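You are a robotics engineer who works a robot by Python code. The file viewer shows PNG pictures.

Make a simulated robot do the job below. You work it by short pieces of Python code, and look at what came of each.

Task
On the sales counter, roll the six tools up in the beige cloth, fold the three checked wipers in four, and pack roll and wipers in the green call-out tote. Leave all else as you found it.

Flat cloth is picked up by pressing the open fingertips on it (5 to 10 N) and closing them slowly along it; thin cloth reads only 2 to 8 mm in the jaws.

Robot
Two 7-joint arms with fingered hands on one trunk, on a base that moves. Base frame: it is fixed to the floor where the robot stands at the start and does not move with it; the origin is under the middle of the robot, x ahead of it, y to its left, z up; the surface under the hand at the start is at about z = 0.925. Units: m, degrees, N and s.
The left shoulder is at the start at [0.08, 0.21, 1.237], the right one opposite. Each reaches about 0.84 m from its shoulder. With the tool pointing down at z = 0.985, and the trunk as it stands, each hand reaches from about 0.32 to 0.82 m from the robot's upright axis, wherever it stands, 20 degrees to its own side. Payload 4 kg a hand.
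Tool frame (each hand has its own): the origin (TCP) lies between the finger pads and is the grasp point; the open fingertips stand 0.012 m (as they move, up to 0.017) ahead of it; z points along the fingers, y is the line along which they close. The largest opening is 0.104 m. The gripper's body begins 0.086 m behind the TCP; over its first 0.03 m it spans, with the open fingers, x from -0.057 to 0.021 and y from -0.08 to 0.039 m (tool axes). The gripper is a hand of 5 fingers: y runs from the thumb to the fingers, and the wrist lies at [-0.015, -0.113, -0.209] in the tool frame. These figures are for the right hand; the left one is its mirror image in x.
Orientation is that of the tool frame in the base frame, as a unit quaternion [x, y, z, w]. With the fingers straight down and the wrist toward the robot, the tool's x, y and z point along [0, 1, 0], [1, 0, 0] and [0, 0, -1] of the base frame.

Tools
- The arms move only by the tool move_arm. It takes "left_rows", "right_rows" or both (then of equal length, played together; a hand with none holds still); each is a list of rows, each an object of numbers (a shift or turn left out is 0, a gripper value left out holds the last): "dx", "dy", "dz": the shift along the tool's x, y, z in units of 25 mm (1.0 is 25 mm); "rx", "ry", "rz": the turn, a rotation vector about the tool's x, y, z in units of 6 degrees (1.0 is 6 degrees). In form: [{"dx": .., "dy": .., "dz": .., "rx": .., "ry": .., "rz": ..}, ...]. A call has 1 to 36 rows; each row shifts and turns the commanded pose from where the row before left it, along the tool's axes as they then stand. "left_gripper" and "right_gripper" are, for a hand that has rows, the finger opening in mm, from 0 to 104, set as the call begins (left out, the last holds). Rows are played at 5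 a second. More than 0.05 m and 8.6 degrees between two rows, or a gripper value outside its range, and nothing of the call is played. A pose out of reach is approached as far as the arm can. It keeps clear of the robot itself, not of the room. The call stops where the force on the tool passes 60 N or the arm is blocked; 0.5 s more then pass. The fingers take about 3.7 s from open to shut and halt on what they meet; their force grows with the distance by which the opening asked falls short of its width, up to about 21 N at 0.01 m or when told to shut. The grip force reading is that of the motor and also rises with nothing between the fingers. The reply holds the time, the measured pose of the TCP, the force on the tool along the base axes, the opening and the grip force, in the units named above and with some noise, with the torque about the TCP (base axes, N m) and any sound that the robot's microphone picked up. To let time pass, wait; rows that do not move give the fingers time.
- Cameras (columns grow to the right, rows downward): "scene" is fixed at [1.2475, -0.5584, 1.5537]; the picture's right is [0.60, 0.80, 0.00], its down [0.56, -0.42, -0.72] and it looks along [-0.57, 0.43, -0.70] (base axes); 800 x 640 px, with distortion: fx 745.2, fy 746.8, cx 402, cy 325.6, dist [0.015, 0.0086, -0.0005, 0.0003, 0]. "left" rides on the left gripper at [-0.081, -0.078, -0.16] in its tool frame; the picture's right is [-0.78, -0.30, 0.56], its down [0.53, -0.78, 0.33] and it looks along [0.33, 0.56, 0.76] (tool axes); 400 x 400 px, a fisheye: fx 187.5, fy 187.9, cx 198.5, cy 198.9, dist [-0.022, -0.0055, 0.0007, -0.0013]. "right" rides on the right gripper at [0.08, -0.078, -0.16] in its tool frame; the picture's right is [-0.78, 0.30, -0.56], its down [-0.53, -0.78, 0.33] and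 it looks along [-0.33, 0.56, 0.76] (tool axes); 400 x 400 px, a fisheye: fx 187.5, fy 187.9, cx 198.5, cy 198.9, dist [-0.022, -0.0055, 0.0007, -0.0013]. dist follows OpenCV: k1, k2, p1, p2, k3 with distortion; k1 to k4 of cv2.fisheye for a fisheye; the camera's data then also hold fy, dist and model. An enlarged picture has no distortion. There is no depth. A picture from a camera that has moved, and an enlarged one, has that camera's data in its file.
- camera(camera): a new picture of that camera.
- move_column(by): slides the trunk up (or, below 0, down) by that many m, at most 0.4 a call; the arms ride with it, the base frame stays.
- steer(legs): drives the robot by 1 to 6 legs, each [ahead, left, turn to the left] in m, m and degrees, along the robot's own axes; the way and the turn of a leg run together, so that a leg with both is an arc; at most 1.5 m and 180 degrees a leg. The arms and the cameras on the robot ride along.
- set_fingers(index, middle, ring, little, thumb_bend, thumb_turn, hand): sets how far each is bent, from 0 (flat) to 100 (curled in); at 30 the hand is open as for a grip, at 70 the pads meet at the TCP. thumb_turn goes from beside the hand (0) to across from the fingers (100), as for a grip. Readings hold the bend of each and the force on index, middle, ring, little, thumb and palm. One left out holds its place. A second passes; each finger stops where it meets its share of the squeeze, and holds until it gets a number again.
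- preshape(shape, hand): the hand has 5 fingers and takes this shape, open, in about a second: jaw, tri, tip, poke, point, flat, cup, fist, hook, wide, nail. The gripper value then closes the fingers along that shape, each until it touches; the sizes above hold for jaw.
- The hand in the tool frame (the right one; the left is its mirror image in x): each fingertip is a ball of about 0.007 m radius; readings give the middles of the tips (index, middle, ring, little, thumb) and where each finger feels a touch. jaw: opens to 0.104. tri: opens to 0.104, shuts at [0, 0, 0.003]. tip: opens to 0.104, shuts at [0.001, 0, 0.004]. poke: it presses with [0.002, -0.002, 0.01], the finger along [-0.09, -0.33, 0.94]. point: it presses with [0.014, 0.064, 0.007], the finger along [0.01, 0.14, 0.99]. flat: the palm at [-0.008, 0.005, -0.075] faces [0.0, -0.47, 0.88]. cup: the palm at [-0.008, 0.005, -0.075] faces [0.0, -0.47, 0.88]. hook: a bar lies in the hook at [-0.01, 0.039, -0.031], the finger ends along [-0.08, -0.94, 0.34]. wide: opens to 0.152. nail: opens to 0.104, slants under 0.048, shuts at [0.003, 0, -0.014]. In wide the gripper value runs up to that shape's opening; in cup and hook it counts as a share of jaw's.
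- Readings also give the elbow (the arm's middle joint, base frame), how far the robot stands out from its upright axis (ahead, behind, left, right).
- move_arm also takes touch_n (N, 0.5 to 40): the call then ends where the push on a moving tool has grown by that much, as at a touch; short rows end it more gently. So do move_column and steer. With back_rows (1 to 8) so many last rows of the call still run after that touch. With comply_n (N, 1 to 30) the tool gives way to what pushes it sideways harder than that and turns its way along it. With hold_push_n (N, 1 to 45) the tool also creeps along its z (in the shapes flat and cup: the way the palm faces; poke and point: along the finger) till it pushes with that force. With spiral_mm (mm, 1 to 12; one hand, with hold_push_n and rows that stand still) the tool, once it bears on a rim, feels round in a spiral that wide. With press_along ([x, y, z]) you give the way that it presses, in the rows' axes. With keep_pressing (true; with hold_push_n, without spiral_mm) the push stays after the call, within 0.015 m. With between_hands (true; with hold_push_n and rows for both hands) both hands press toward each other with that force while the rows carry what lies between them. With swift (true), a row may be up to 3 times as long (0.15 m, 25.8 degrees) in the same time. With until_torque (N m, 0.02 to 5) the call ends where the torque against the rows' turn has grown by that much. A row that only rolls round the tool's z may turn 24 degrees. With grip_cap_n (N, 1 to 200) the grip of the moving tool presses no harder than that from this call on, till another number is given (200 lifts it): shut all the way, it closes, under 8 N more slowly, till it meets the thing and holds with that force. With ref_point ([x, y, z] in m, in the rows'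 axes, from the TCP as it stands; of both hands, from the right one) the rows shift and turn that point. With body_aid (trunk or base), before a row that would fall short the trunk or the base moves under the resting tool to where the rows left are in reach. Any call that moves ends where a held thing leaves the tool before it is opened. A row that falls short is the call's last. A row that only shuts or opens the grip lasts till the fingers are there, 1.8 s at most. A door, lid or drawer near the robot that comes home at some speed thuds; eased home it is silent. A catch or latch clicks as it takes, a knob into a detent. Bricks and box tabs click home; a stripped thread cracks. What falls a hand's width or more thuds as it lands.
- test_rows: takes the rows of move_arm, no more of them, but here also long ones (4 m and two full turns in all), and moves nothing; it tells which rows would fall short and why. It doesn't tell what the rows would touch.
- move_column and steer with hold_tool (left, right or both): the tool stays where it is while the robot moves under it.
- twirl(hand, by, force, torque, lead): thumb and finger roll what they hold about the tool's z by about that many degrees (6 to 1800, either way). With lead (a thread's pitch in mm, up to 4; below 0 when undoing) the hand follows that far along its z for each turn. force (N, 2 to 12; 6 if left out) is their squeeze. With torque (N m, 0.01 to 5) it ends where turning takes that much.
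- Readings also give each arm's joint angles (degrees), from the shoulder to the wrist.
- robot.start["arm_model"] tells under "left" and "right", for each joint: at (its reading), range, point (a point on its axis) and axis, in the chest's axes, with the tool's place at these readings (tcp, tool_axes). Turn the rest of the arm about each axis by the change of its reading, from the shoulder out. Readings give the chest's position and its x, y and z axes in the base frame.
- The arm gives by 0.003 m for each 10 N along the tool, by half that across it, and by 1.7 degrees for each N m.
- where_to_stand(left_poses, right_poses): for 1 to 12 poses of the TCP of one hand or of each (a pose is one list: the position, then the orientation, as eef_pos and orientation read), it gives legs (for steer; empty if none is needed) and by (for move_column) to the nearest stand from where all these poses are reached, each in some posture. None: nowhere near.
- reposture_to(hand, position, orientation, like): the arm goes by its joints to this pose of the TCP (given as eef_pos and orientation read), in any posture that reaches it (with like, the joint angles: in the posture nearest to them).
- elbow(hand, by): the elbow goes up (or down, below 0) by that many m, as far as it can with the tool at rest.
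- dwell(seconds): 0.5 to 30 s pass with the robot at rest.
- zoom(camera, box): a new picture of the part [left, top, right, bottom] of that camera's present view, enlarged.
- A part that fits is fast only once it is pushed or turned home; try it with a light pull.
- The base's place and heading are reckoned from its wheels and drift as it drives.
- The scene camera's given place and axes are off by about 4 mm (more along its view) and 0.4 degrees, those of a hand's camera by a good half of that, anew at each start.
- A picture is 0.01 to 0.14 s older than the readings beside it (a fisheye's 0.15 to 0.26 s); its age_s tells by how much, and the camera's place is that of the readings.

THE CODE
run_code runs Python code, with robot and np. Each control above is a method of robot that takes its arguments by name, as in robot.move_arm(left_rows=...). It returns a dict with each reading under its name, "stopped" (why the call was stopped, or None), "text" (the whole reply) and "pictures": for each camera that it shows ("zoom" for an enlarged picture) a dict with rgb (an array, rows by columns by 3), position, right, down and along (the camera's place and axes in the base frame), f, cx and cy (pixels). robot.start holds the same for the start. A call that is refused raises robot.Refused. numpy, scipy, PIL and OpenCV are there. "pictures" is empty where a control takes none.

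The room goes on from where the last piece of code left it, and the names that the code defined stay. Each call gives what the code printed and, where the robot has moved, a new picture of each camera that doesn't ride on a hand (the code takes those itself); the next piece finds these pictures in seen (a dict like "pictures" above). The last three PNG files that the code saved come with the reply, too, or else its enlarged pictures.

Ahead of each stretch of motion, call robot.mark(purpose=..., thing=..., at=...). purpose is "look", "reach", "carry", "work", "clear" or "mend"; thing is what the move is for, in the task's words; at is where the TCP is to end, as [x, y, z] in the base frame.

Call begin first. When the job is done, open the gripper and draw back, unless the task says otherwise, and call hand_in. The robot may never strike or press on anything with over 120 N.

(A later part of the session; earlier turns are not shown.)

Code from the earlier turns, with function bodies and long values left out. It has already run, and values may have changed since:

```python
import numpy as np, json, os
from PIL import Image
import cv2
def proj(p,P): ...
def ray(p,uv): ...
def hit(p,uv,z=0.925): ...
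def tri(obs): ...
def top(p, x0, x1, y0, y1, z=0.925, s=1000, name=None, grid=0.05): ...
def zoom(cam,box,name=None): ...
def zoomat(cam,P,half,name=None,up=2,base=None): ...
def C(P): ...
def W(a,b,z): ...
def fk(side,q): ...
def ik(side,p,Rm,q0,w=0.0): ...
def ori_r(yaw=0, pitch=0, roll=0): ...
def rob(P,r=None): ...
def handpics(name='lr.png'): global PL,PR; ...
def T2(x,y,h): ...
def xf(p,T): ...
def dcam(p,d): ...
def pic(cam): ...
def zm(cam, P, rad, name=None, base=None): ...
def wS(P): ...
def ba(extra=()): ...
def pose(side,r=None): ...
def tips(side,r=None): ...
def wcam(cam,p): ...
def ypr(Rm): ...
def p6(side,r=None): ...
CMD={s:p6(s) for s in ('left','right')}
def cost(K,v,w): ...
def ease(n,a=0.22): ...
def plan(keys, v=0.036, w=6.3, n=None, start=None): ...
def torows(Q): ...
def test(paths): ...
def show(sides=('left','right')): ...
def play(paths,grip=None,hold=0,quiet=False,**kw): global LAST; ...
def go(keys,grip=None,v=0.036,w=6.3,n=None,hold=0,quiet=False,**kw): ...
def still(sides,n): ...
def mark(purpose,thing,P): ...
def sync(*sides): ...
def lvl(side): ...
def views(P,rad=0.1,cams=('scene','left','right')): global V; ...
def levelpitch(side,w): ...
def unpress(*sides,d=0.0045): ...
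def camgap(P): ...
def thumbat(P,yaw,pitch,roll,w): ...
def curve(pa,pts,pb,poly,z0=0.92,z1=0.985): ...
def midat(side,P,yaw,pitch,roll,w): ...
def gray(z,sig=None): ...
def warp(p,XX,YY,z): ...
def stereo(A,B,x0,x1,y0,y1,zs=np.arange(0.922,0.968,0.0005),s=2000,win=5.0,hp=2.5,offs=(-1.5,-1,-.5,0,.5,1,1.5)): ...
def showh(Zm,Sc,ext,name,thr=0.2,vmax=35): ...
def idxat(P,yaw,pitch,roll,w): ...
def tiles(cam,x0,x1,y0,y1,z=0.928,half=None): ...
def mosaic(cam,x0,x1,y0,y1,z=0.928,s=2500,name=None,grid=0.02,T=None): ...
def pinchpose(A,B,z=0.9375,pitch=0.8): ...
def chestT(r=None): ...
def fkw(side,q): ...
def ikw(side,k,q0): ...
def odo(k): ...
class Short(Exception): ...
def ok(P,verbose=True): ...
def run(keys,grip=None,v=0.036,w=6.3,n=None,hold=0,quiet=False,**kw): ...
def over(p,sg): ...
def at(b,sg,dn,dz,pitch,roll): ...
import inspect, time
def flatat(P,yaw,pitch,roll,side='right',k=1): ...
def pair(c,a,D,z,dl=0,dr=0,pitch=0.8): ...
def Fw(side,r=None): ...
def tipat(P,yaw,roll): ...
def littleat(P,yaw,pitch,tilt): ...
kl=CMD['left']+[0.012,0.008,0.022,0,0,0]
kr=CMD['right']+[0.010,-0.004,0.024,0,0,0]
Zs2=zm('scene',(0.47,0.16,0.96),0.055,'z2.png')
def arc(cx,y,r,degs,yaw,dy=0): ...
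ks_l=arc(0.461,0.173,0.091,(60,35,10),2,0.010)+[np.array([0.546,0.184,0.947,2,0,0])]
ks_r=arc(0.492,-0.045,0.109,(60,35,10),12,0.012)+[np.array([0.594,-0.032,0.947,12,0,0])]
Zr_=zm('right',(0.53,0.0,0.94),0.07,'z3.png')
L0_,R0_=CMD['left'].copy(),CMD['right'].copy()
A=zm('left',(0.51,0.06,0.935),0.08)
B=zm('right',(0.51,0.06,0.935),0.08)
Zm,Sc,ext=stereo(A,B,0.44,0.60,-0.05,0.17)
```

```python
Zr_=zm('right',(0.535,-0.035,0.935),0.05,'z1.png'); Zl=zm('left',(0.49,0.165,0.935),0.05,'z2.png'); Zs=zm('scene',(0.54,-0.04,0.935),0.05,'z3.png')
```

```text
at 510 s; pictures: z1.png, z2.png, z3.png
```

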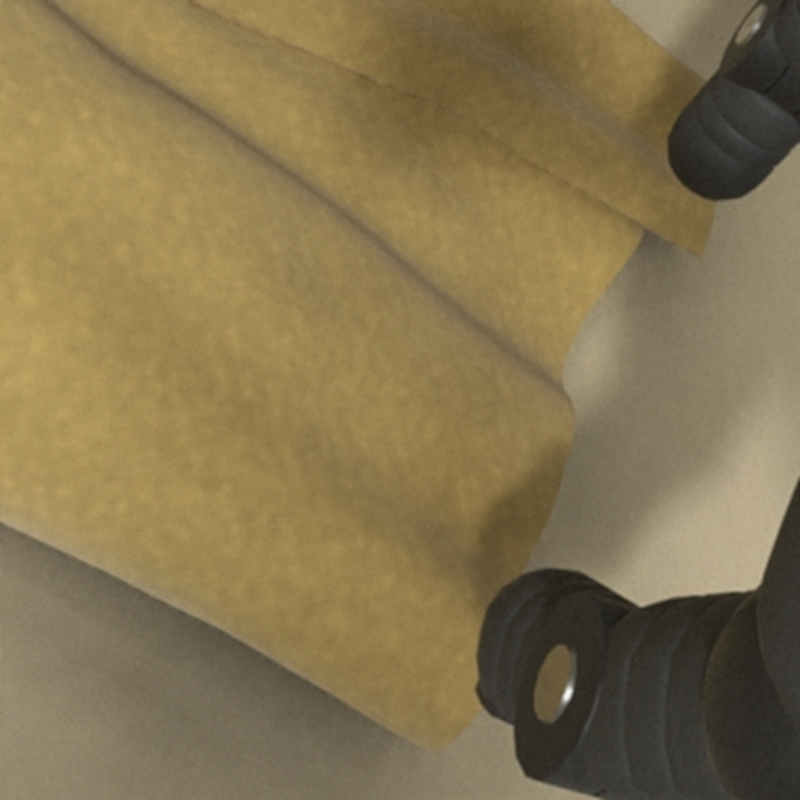

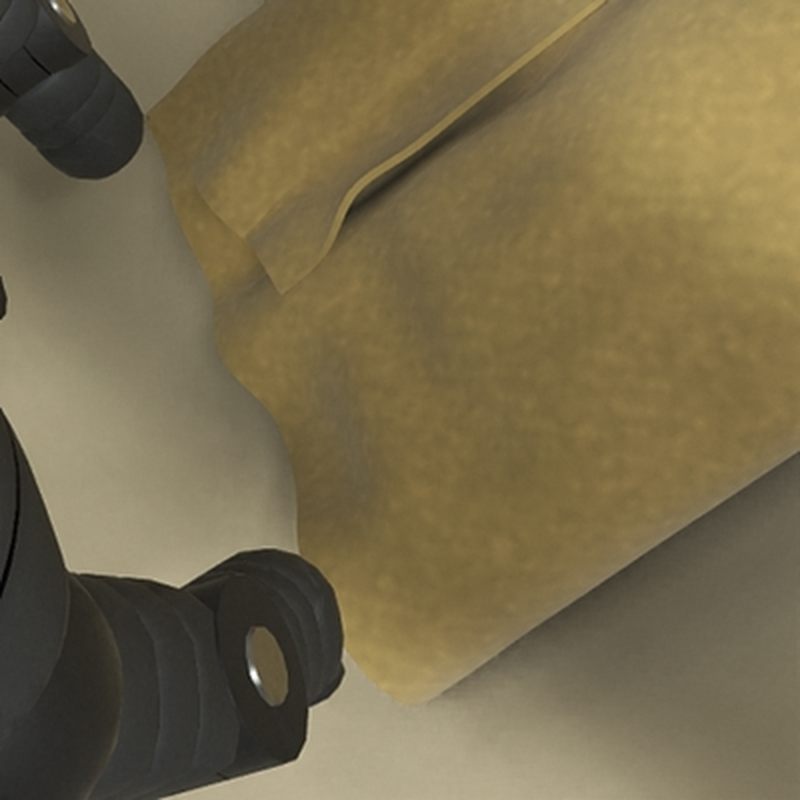

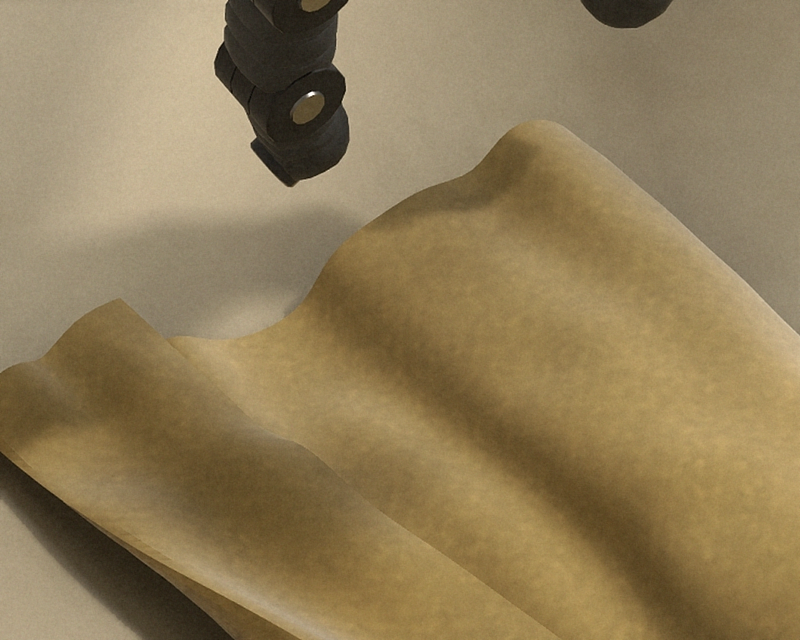

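```python
print('R rear shoulder',tri([(Zr_,(574,420)),(Zs,(340,248))])); print('R hem corner',tri([(Zr_,(705,256)),(Zs,(120,298))]))
print('R front',hit(Zr_,(440,750),0.937),'valley edge',hit(Zr_,(565,365),0.93),hit(Zr_,(642,235),0.934))
print('L hem corner',hit(Zl,(282,294),0.94),'arch',hit(Zl,(352,190),0.943),'edge',hit(Zl,(217,335),0.93),hit(Zl,(285,440),0.932),hit(Zl,(300,550),0.94),hit(Zl,(415,708),0.937))
r_=robot.where_to_stand(left_poses=[sum(odo([0.72,-0.10,1.03,-8,3,0]),[]),sum(odo([0.665,-0.10,0.945,-8,0,0]),[])],right_poses=[sum(odo([0.72,-0.305,1.03,8,3,0]),[]),sum(odo([0.665,-0.305,0.945,8,0,0]),[])]); print(r_['text'])
print(ok(plan({'left':[(0.60,0.03,1.05,-10,3,0),(0.725,-0.10,1.03,-20,8,0),(0.665,-0.10,0.945,-20,3,0)],'right':[(0.60,-0.18,1.05,0,3,0),(0.725,-0.305,1.03,-2,8,0),(0.665,-0.305,0.945,-2,3,0)]})))
```

```text
R rear shoulder (array([ 0.5428, -0.0557,  0.9376]), [7.180304534551054e-05, 7.180304534572106e-05])
R hem corner (array([ 0.5795, -0.0586,  0.9364]), [0.00025525506807295496, 0.0002552550680729502])
R front [ 0.4971 -0.0657  0.937 ] valley edge [ 0.5524 -0.0524  0.93  ] [ 0.5757 -0.0493  0.934 ]
L hem corner [0.5035 0.1723 0.94  ] arch [0.5108 0.1562 0.943 ] edge [0.5072 0.1885 0.93  ] [0.4875 0.1824 0.932 ] [0.4703 0.1816 0.94  ] [0.4477 0.1747 0.937 ]
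legs: [[0.0, -0.15, 0.0]]
by: 0.0
True
at 510 s; pictures: scene
```

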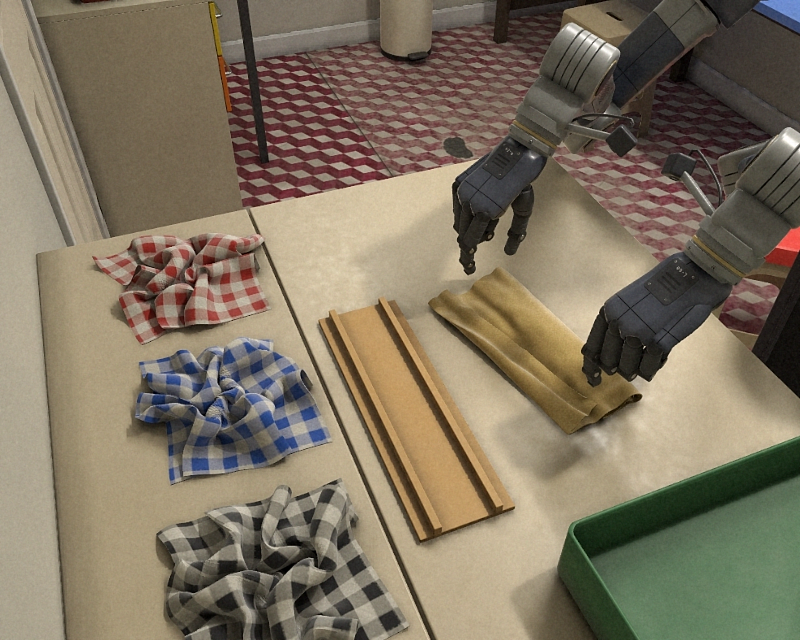

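```python
kl0=thumbat((0.474,0.163,0.9415),8,0.5,0,10); kl1=thumbat((0.474,0.163,0.9405),8,0.8,0,36)
kr0=pinchpose((0.559,-0.036),(0.512,-0.045),z=0.965); kr1=pinchpose((0.559,-0.036),(0.512,-0.045),z=0.945)
print(kl0,kl1,kr1)
P=plan({'left':[kl0+[0,0,0.018,0,0,0],kl0],'right':[kr0+[0,0,0.008,0,0,0],kr0]},n=7); print(camgap(P),ok(P))
mark('reach','ends of the roll',kr1)
play(P,grip={'left':10,'right':34},quiet=True)
run({'left':[kl1],'right':[kr1]},grip={'left':36},n=5,hold=1)
print(tips('left')[[0,4]],tips('right')[[0,4]])
Zr_=zm('right',(0.535,-0.035,0.935),0.045,'z1.png'); Zl=zm('left',(0.50,0.16,0.935),0.045,'z2.png'); Zs=zm('scene',(0.50,0.17,0.935),0.045,'z3.png')
```

```text
[0.4859 0.1647 0.9444 8.     0.5    0.    ] [0.4987 0.1665 0.9436 8.     0.8    0.    ] [ 0.5355 -0.0405  0.945  10.8403  0.8     0.    ]
[0.077 0.073 0.065 0.059 0.056 0.057 0.058 0.059] True
left [0.4995 0.1654 0.9436 7.7601 0.9075 0.173 ] err mm [ 0.7 -1.1 -0. ] F [-0.5, 0.9, 0.0] open 0.0354 grip 0.0 ff [0.1, 0.0, 0.1, 0.0, 0.1, 0.1] elbow [0.156 0.006 1.027] q [-64.2, 46.5, 77.6, 109.5, -34.9, -77.0, -23.1]
right [ 0.5348 -0.0402  0.9432 10.9717  0.3354  0.2415] err mm [-0.7  0.3 -1.8] F [0.0, -0.2, 1.1] open 0.0323 grip 0.1 ff [0.0, 0.0, 0.1, 0.0, 0.0, 0.0] elbow [ 0.253 -0.272  0.999] q [14.1, 40.0, -50.8, 94.5, 13.6, -86.0, 31.1]
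  | left joints allow a turn about the tool's z of: [70.0, -180.0]
  | right joints allow a turn about the tool's z of: [60.0, -160.0]
[[0.5235 0.1693 0.9403]
 [0.4736 0.1619 0.9396]] [[ 0.558  -0.0347  0.9393]
 [ 0.5108 -0.0444  0.9396]]
at 513 s; pictures: scene, z1.png, z2.png, z3.png
```

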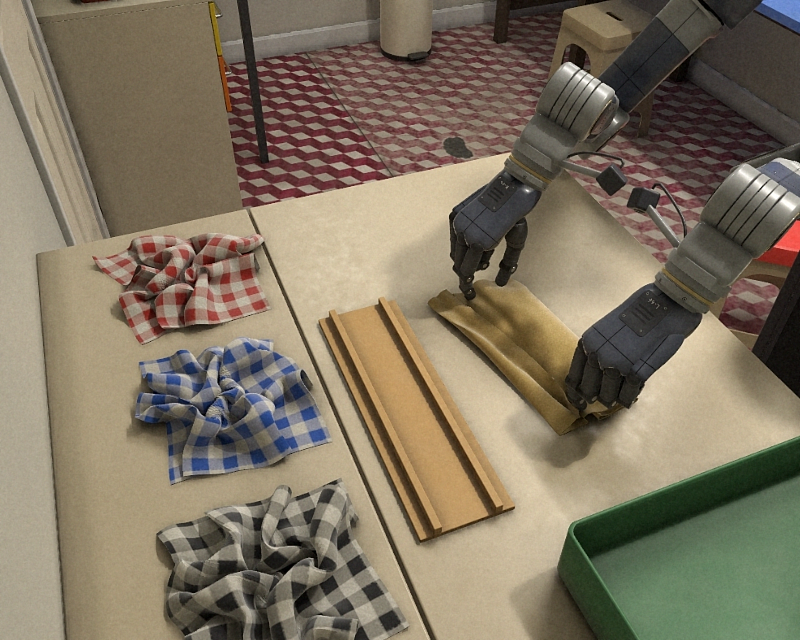

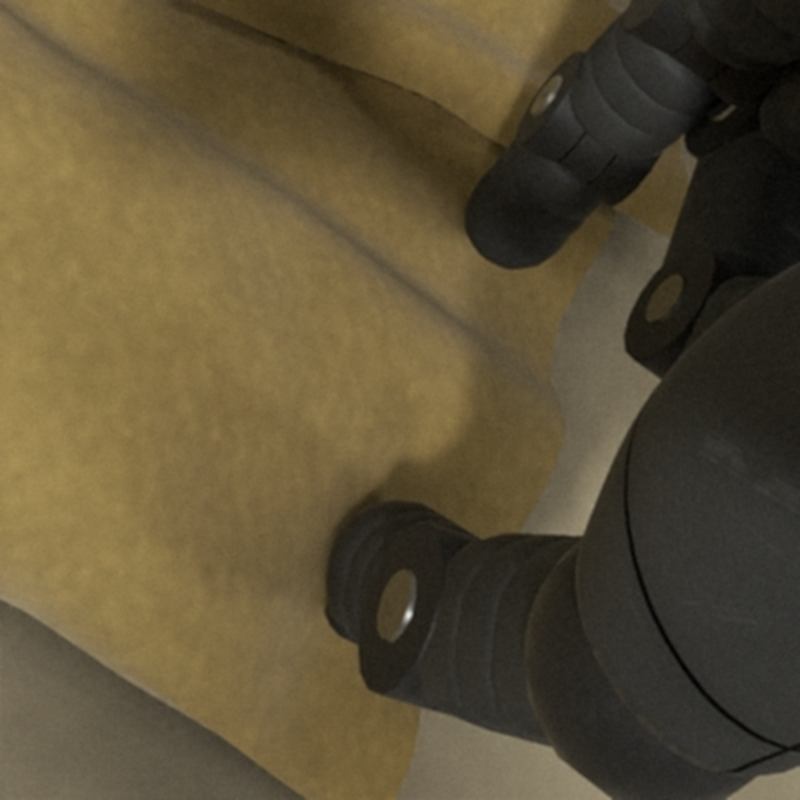

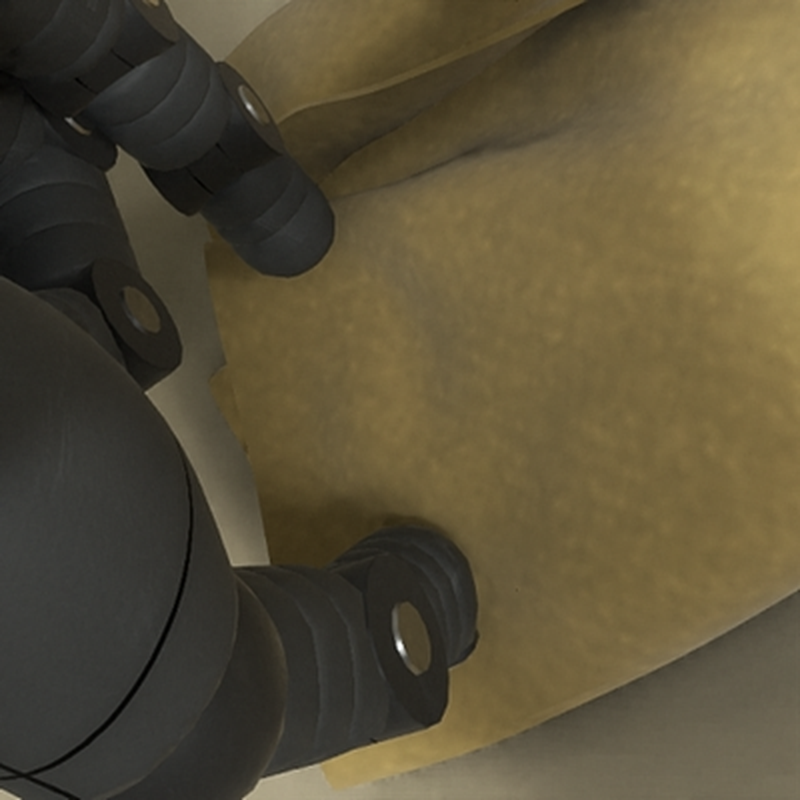

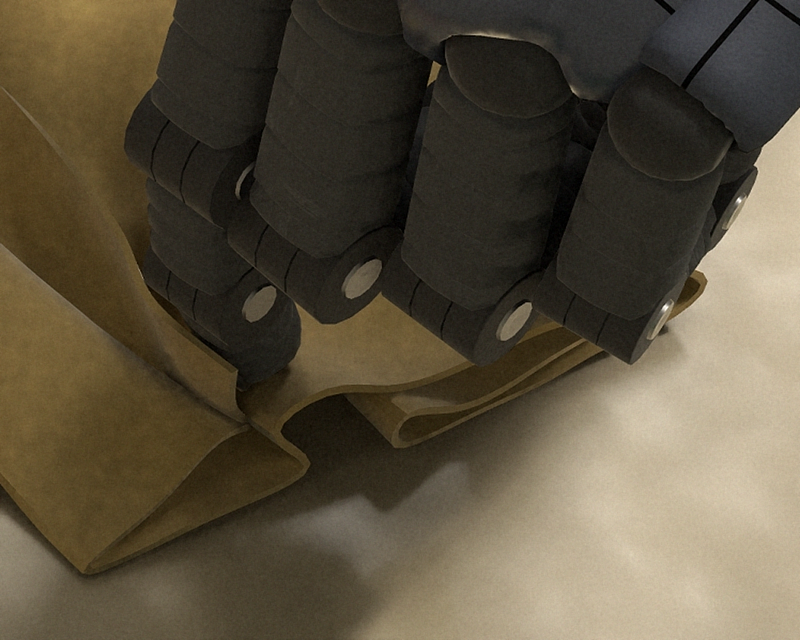

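```python
mark('work','roll the tools up in the beige cloth',(0.52,-0.042,0.975))
run({'left':[CMD['left']+[0,0,-0.004,0,-2,0]],'right':[CMD['right']+[0,0,-0.004,0,-2,0]]},n=2,quiet=True)
play(still(['left','right'],3),hold_push_n=5,quiet=True)
go({'left':[CMD['left']+[-0.006,-0.001,0,0,1.5,0]],'right':[CMD['right']+[-0.006,-0.001,0,0,1.5,0]]},grip={'left':0,'right':0},n=6,hold=3,hold_push_n=5,grip_cap_n=10)
unpress('left','right',d=0.0015)
Zs=zm('scene',(0.49,0.17,0.94),0.045,'z3.png')
Zr_=zm('right',(0.535,-0.035,0.935),0.045,'z1.png'); Zl=zm('left',(0.50,0.16,0.935),0.045,'z2.png')
```

```text
left [0.493  0.1634 0.9399 7.6471 0.343  0.0223] err mm [ 0.2 -2.1  0.3] F [-1.4, 0.1, 4.3] open 0.0 grip 9.7 ff [0.1, 0.0, 0.1, 0.0, 0.0, 0.0] elbow [0.151 0.007 1.024] q [-65.3, 45.6, 78.4, 110.2, -34.3, -77.5, -22.7]
right [ 0.5299 -0.0413  0.937  10.9721  0.1022  0.3478] err mm [ 0.4  0.2 -4. ] F [0.6, 0.1, 5.2] open 0.0132 grip 9.9 ff [0.0, 0.0, 0.0, 0.0, 0.1, 0.0] elbow [ 0.247 -0.272  0.994] q [14.5, 38.6, -51.0, 95.0, 12.9, -85.6, 30.9]
  | left joints allow a turn about the tool's z of: [70.0, -180.0]
  | right joints allow a turn about the tool's z of: [60.0, -160.0]
at 518 s; pictures: scene, z3.png, z1.png, z2.png
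```

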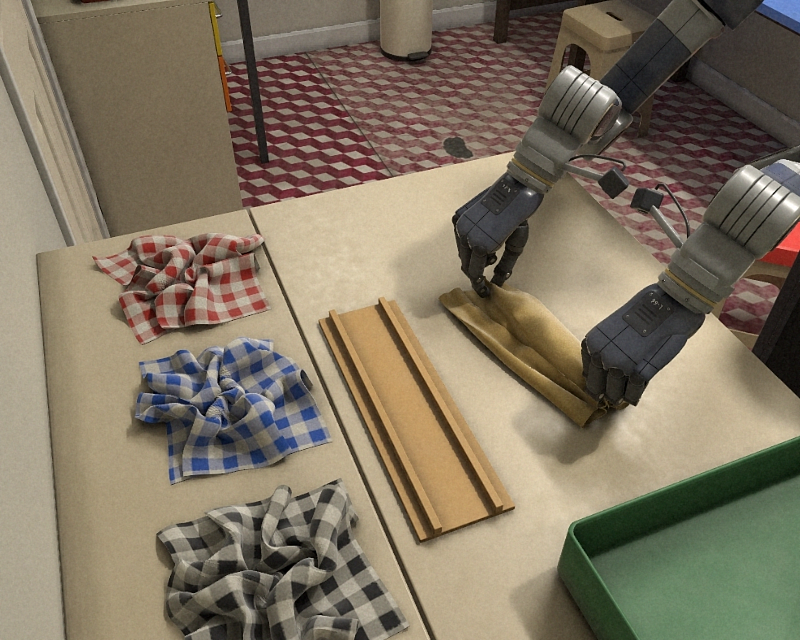

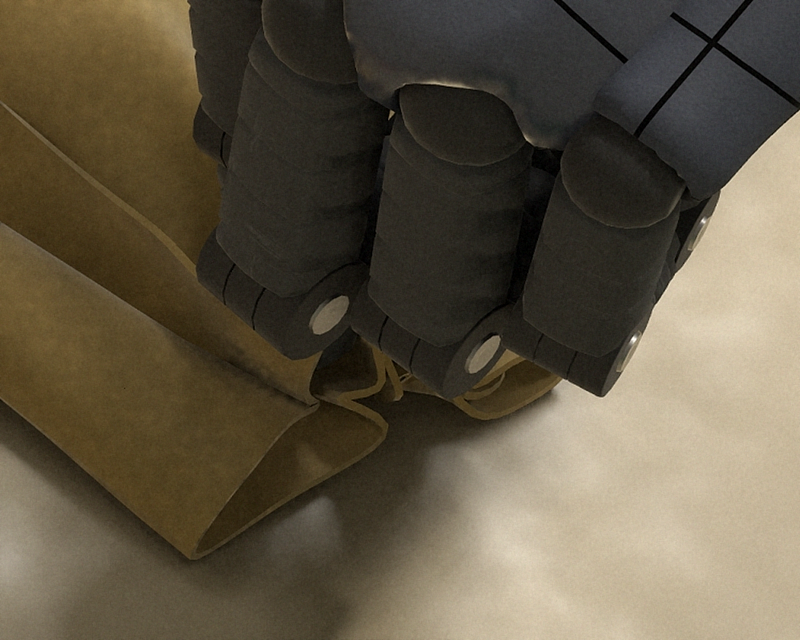

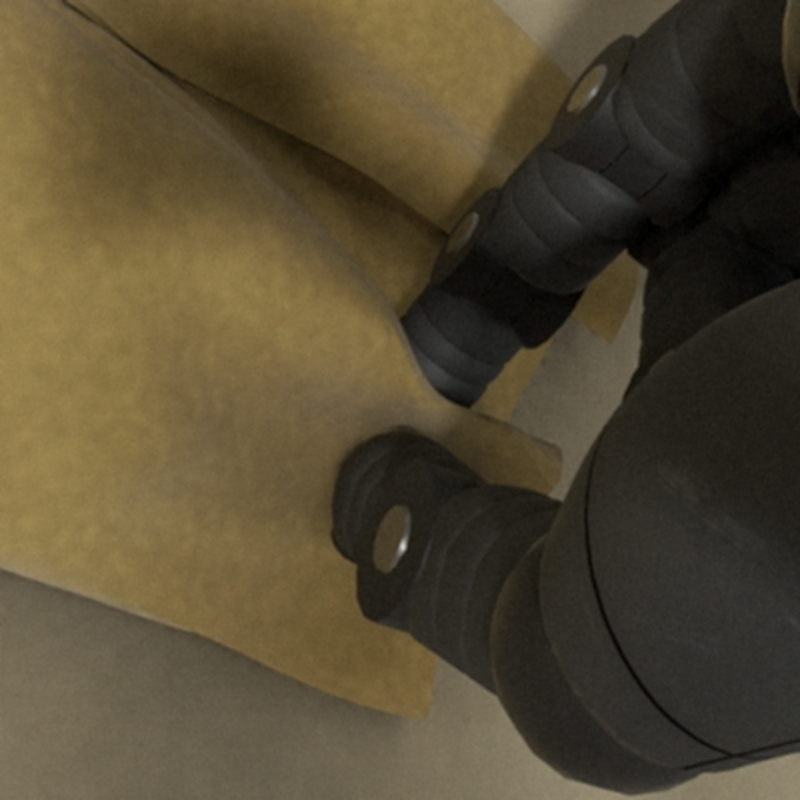

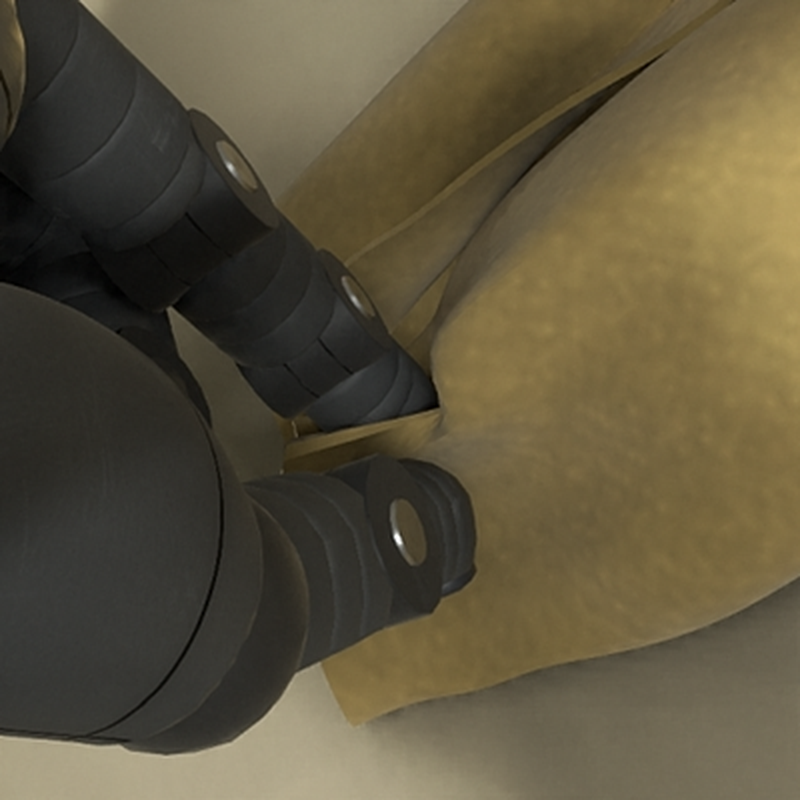

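```python
Av=np.array([0.19,-0.98,0,0,0,0])
run({'left':[CMD['left']+[0,0,0.046,0,0,0]+Av*0.004],'right':[CMD['right']+[0,0,0.049,0,0,0]-Av*0.004]},n=8,hold=1)
Zs=zm('scene',(0.49,0.15,0.96),0.06,'z3.png'); zm('scene',(0.51,0.06,0.955),0.11,'z1.png'); zm('right',(0.50,0.04,0.95),0.075,'z2.png');
```

```text
left [0.494  0.1611 0.9846 7.7609 0.4501 0.1437] err mm [0.3 1.6 0.2] F [0.0, 1.2, -1.7] open 0.0 grip 10.4 ff [0.1, 0.0, 0.0, 0.0, 0.0, 0.0] elbow [ 0.172 -0.003  1.044] q [-61.6, 51.2, 71.3, 112.2, -40.2, -83.9, -24.4]
right [ 0.5287 -0.0374  0.9839 10.9724 -0.0083  0.2291] err mm [-0.5 -0.  -0.6] F [-0.3, -1.6, -1.2] open 0.0044 grip 9.4 ff [0.0, 0.0, 0.1, 0.0, 0.1, 0.0] elbow [ 0.273 -0.267  1.014] q [11.5, 44.6, -47.6, 97.1, 16.2, -93.2, 31.9]
  | left joints allow a turn about the tool's z of: [60.0, -180.0]
  | right joints allow a turn about the tool's z of: [50.0, -150.0]
at 520 s; pictures: scene, z3.png, z1.png, z2.png
```

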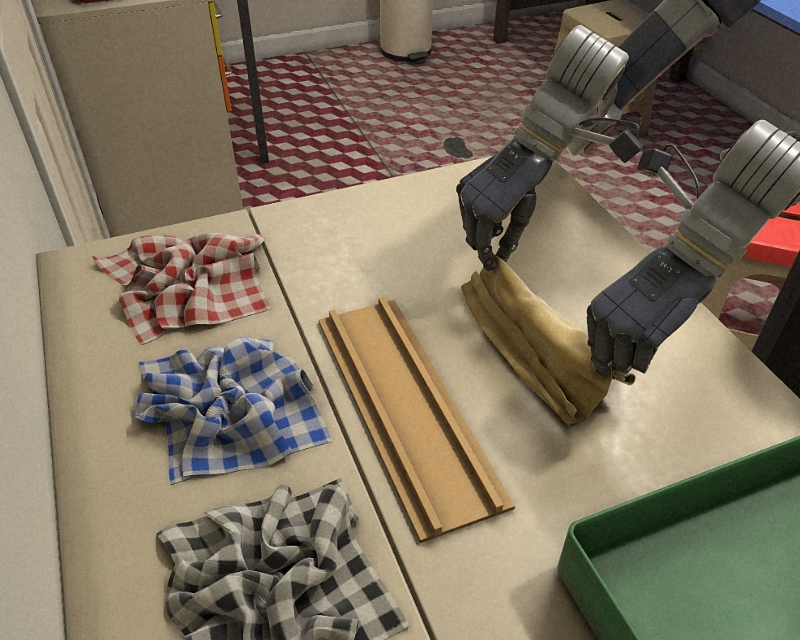

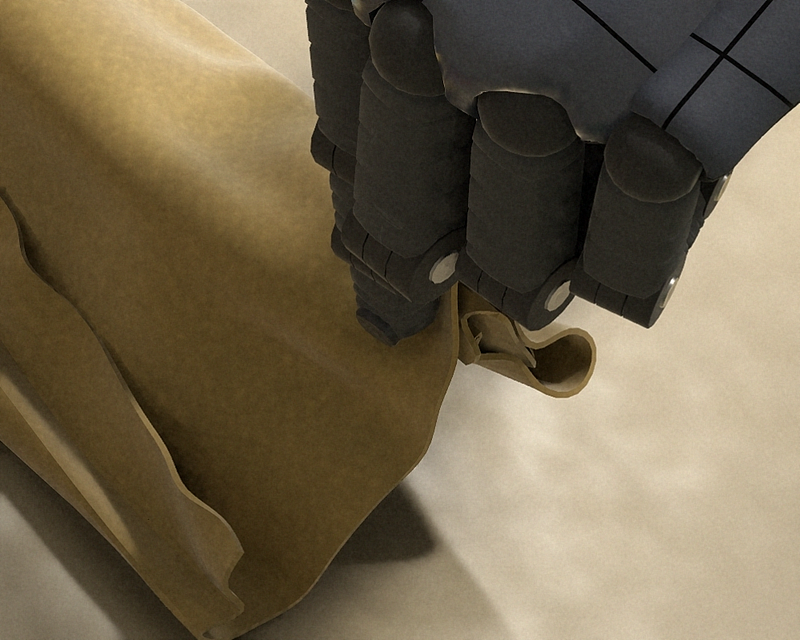

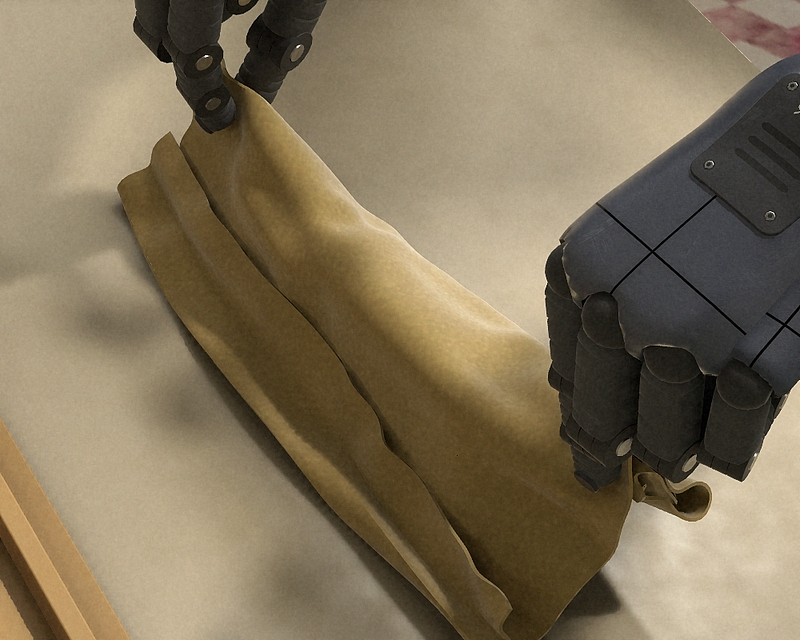

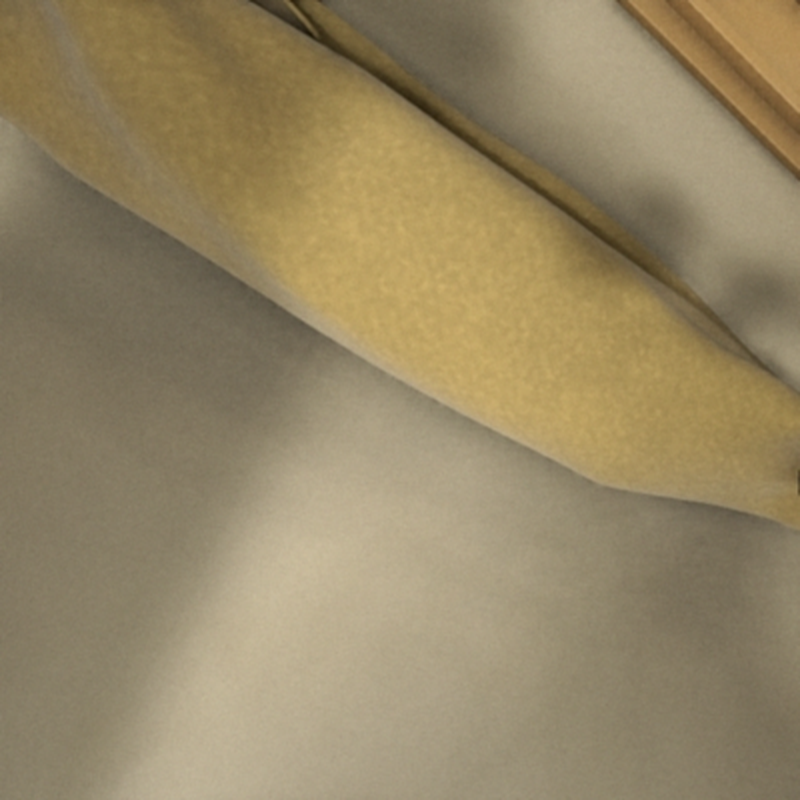

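```python
run({'left':[CMD['left']+[0.01,0,0.085,0,0,0]+Av*0.002],'right':[CMD['right']+[0.01,0,0.085,0,0,0]-Av*0.002]},n=12,hold=2)
zm('scene',(0.52,0.06,1.0),0.12,'z1.png'); zm('right',(0.51,0.05,1.02),0.07,'z2.png'); zm('left',(0.51,0.07,1.02),0.07,'z3.png');
```

```text
left [0.5042 0.1588 1.069  7.7609 0.4501 0.1437] err mm [ 0.1  1.4 -0.4] F [-0.1, 0.4, -0.2] open 0.0 grip 10.0 ff [0.1, 0.0, 0.1, 0.0, 0.0, 0.1] elbow [ 0.223 -0.018  1.097] q [-54.0, 64.4, 58.6, 110.0, -51.9, -93.7, -27.8]
right [ 0.538  -0.0353  1.0687 10.9724 -0.0083  0.2291] err mm [-0.8  0.1 -0.8] F [-1.0, -1.2, -1.0] open 0.0044 grip 10.2 ff [0.0, 0.1, 0.0, 0.0, 0.1, 0.0] elbow [ 0.323 -0.257  1.065] q [7.1, 58.3, -41.2, 94.9, 23.8, -103.6, 32.7]
  | left joints allow a turn about the tool's z of: [160.0, -170.0]
  | right joints allow a turn about the tool's z of: [30.0, -130.0]
at 524 s; pictures: scene, z1.png, z2.png, z3.png
```

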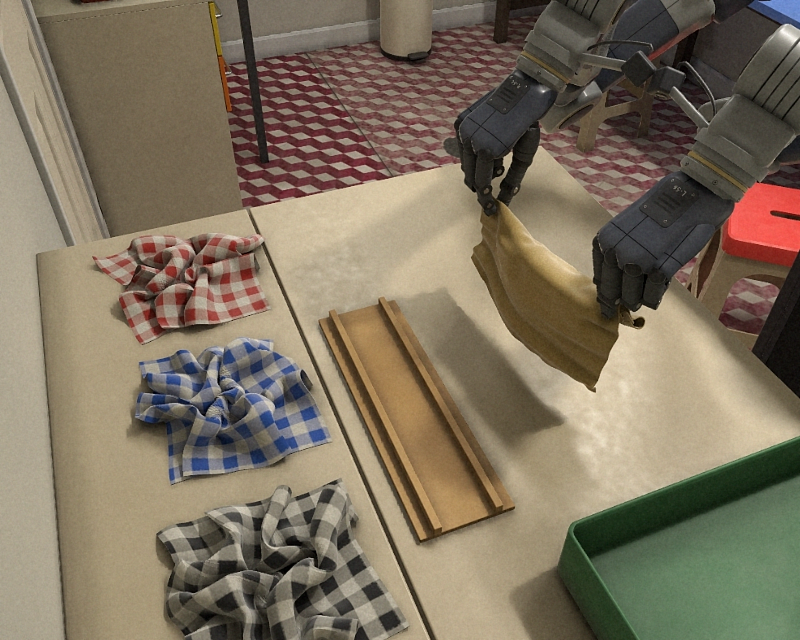

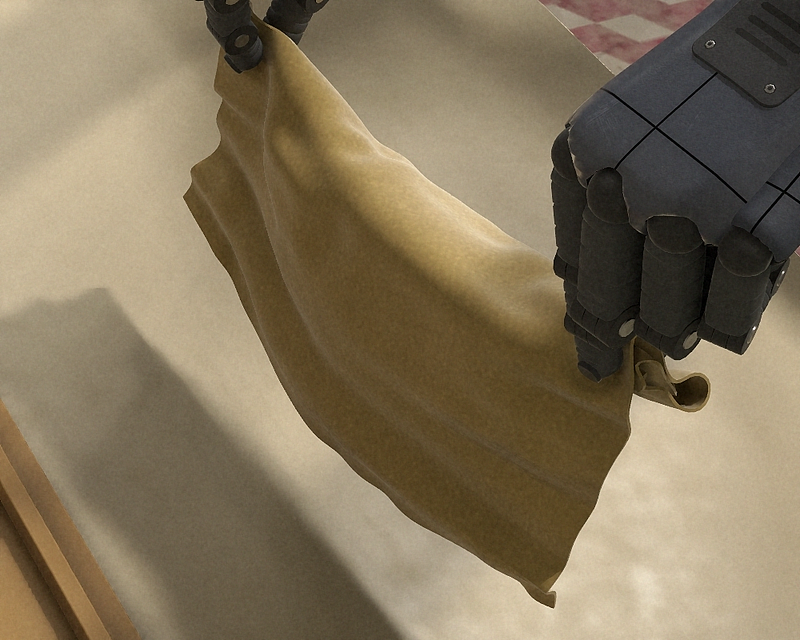

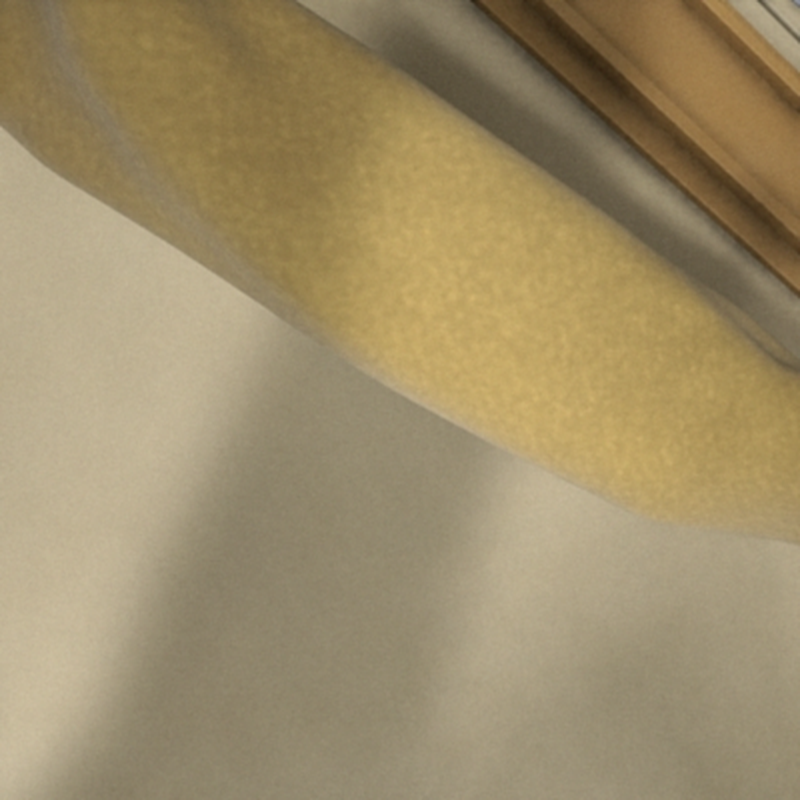

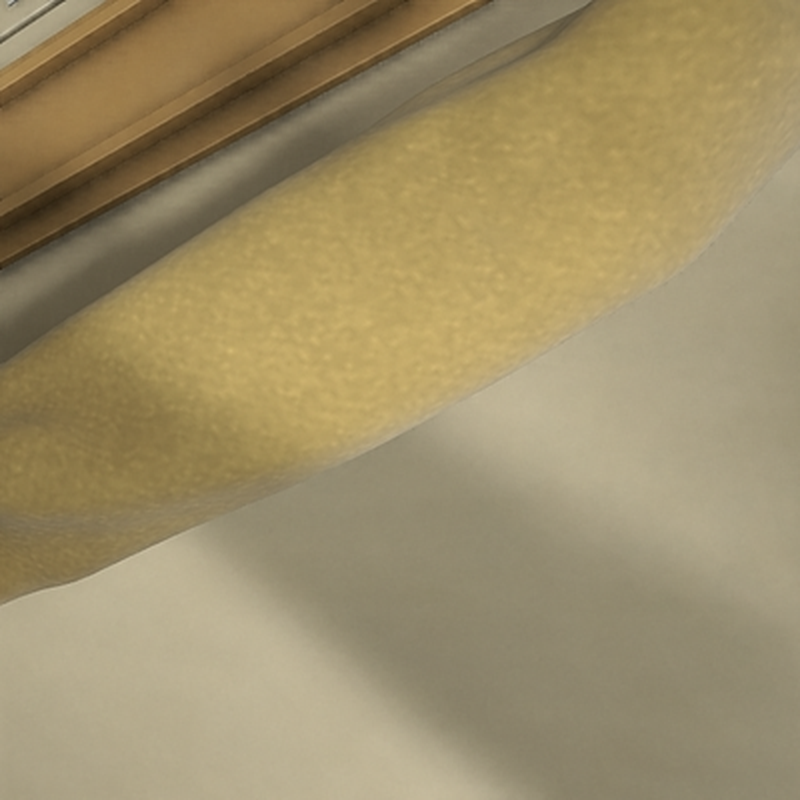

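```python
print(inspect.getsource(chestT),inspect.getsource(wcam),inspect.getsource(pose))
kl=np.array([0.605,0.094,1.062,-6,2,0]); kr=np.array([0.605,-0.103,1.062,5,2,0])
mark('carry','roll',(0.605,-0.303,1.062))
P=plan({'left':[kl],'right':[kr]},n=9); print(camgap(P),ok(P)); play(P,quiet=True)
LAST=robot.steer(legs=[[0,-0.20,0]]); sync('left','right'); show()
print([l for l in LAST['text'].split('\n') if l.startswith(('robot','stands','trunk'))])
```

```text
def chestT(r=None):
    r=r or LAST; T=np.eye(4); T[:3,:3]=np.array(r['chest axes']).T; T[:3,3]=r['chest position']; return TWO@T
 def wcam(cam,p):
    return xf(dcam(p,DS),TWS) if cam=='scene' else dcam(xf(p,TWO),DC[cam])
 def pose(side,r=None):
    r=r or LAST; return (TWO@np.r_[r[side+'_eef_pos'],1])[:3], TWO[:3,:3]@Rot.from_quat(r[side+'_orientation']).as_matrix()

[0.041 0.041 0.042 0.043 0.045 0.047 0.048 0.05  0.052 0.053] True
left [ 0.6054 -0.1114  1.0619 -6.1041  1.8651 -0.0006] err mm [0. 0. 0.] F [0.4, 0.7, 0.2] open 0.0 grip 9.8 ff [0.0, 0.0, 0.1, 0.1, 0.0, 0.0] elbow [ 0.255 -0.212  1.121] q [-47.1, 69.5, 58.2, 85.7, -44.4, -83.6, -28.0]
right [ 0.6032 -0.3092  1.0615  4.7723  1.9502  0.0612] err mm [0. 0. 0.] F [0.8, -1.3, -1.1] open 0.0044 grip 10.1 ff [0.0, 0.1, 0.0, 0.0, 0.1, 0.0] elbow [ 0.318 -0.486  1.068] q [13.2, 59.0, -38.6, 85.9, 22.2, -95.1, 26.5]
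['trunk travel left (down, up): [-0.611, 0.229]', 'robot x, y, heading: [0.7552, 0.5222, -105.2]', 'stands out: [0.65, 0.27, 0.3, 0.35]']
at 529 s; pictures: scene
```

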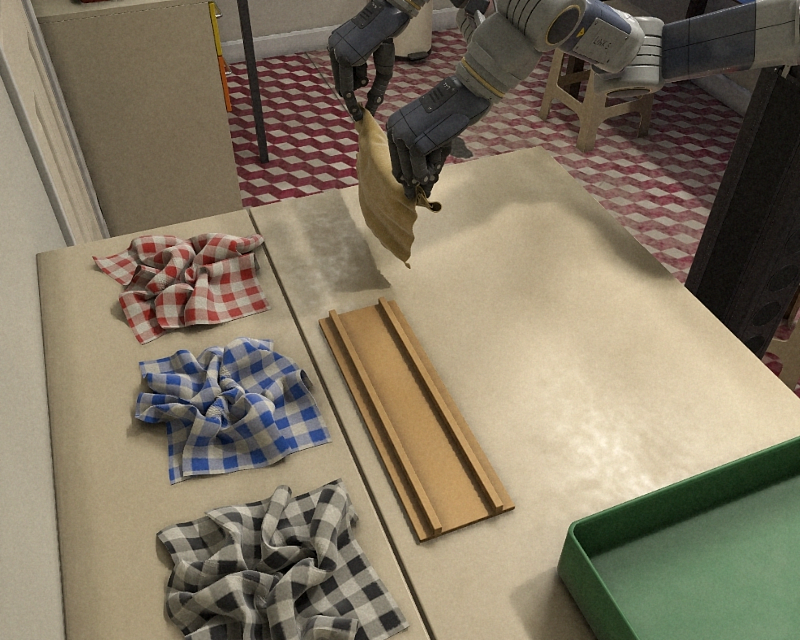

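```python
def marks_view(items,name='reg.png',rad=0.025):
    global MV
    MV=[]; ims=[]
    for cam,Pt in items:
        z=zm(cam,Pt,rad); MV.append(z); a=z['rgb'].copy(); u,v=proj(z,np.array(Pt,float))
        cv2.drawMarker(a,(int(round(u)),int(round(v))),(255,0,255),cv2.MARKER_CROSS,30,1)
        b=np.zeros((800,800,3),np.uint8); b[:a.shape[0],:a.shape[1]]=a[:800,:800]; ims.append(b)
    while len(ims)%2: ims.append(np.zeros((800,800,3),np.uint8))
    Image.fromarray(np.vstack([np.hstack(ims[i:i+2]) for i in range(0,len(ims),2)])).save(name)
marks_view([('scene',(0.645,-0.068,0.931)),('right',(0.645,-0.068,0.931)),('scene',(0.7724,-0.3353,0.925)),('left',(0.7724,-0.3353,0.925))])
```

```text
at 530 s; pictures: reg.png
```

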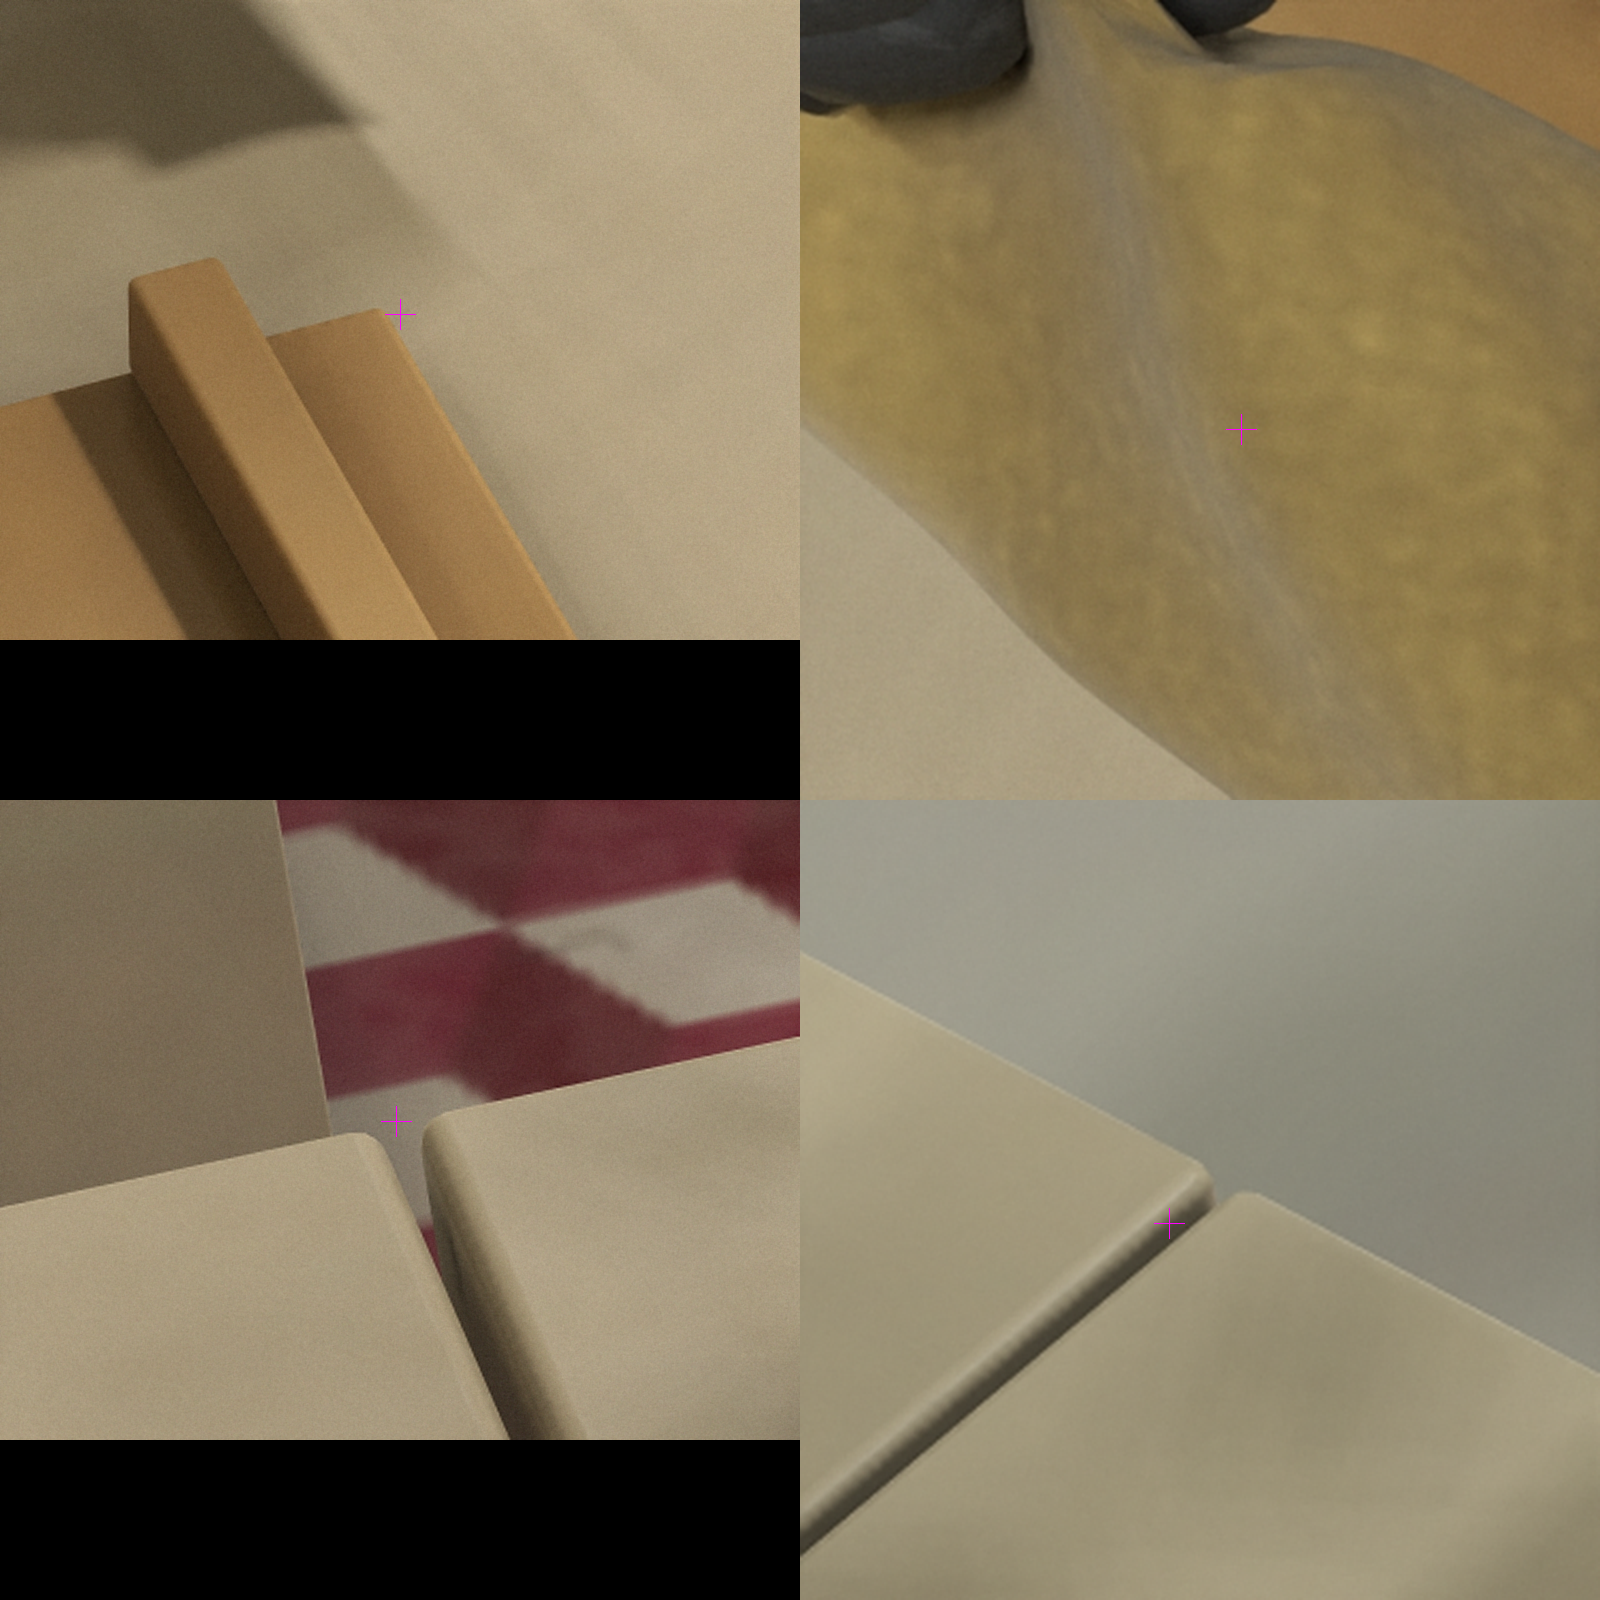

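```python
LM={'seam':np.array([0.7724,-0.3353,0.925]),'rackNR':hit(MV[0],(381,308),0.931)}
obs=[(hit(MV[3],(425,378),0.925),LM['seam'])]; print(LM,obs)
marks_view([('scene',(0.645,0.25,0.931)),('left',(0.645,0.25,0.931)),('scene',(0.745,-0.068,0.931)),('right',(0.745,-0.068,0.931))])
```

```text
{'seam': array([ 0.7724, -0.3353,  0.925 ]), 'rackNR': array([ 0.6462, -0.0692,  0.931 ])} [(array([ 0.7721, -0.3421,  0.925 ]), array([ 0.7724, -0.3353,  0.925 ]))]
at 530 s; pictures: reg.png
```

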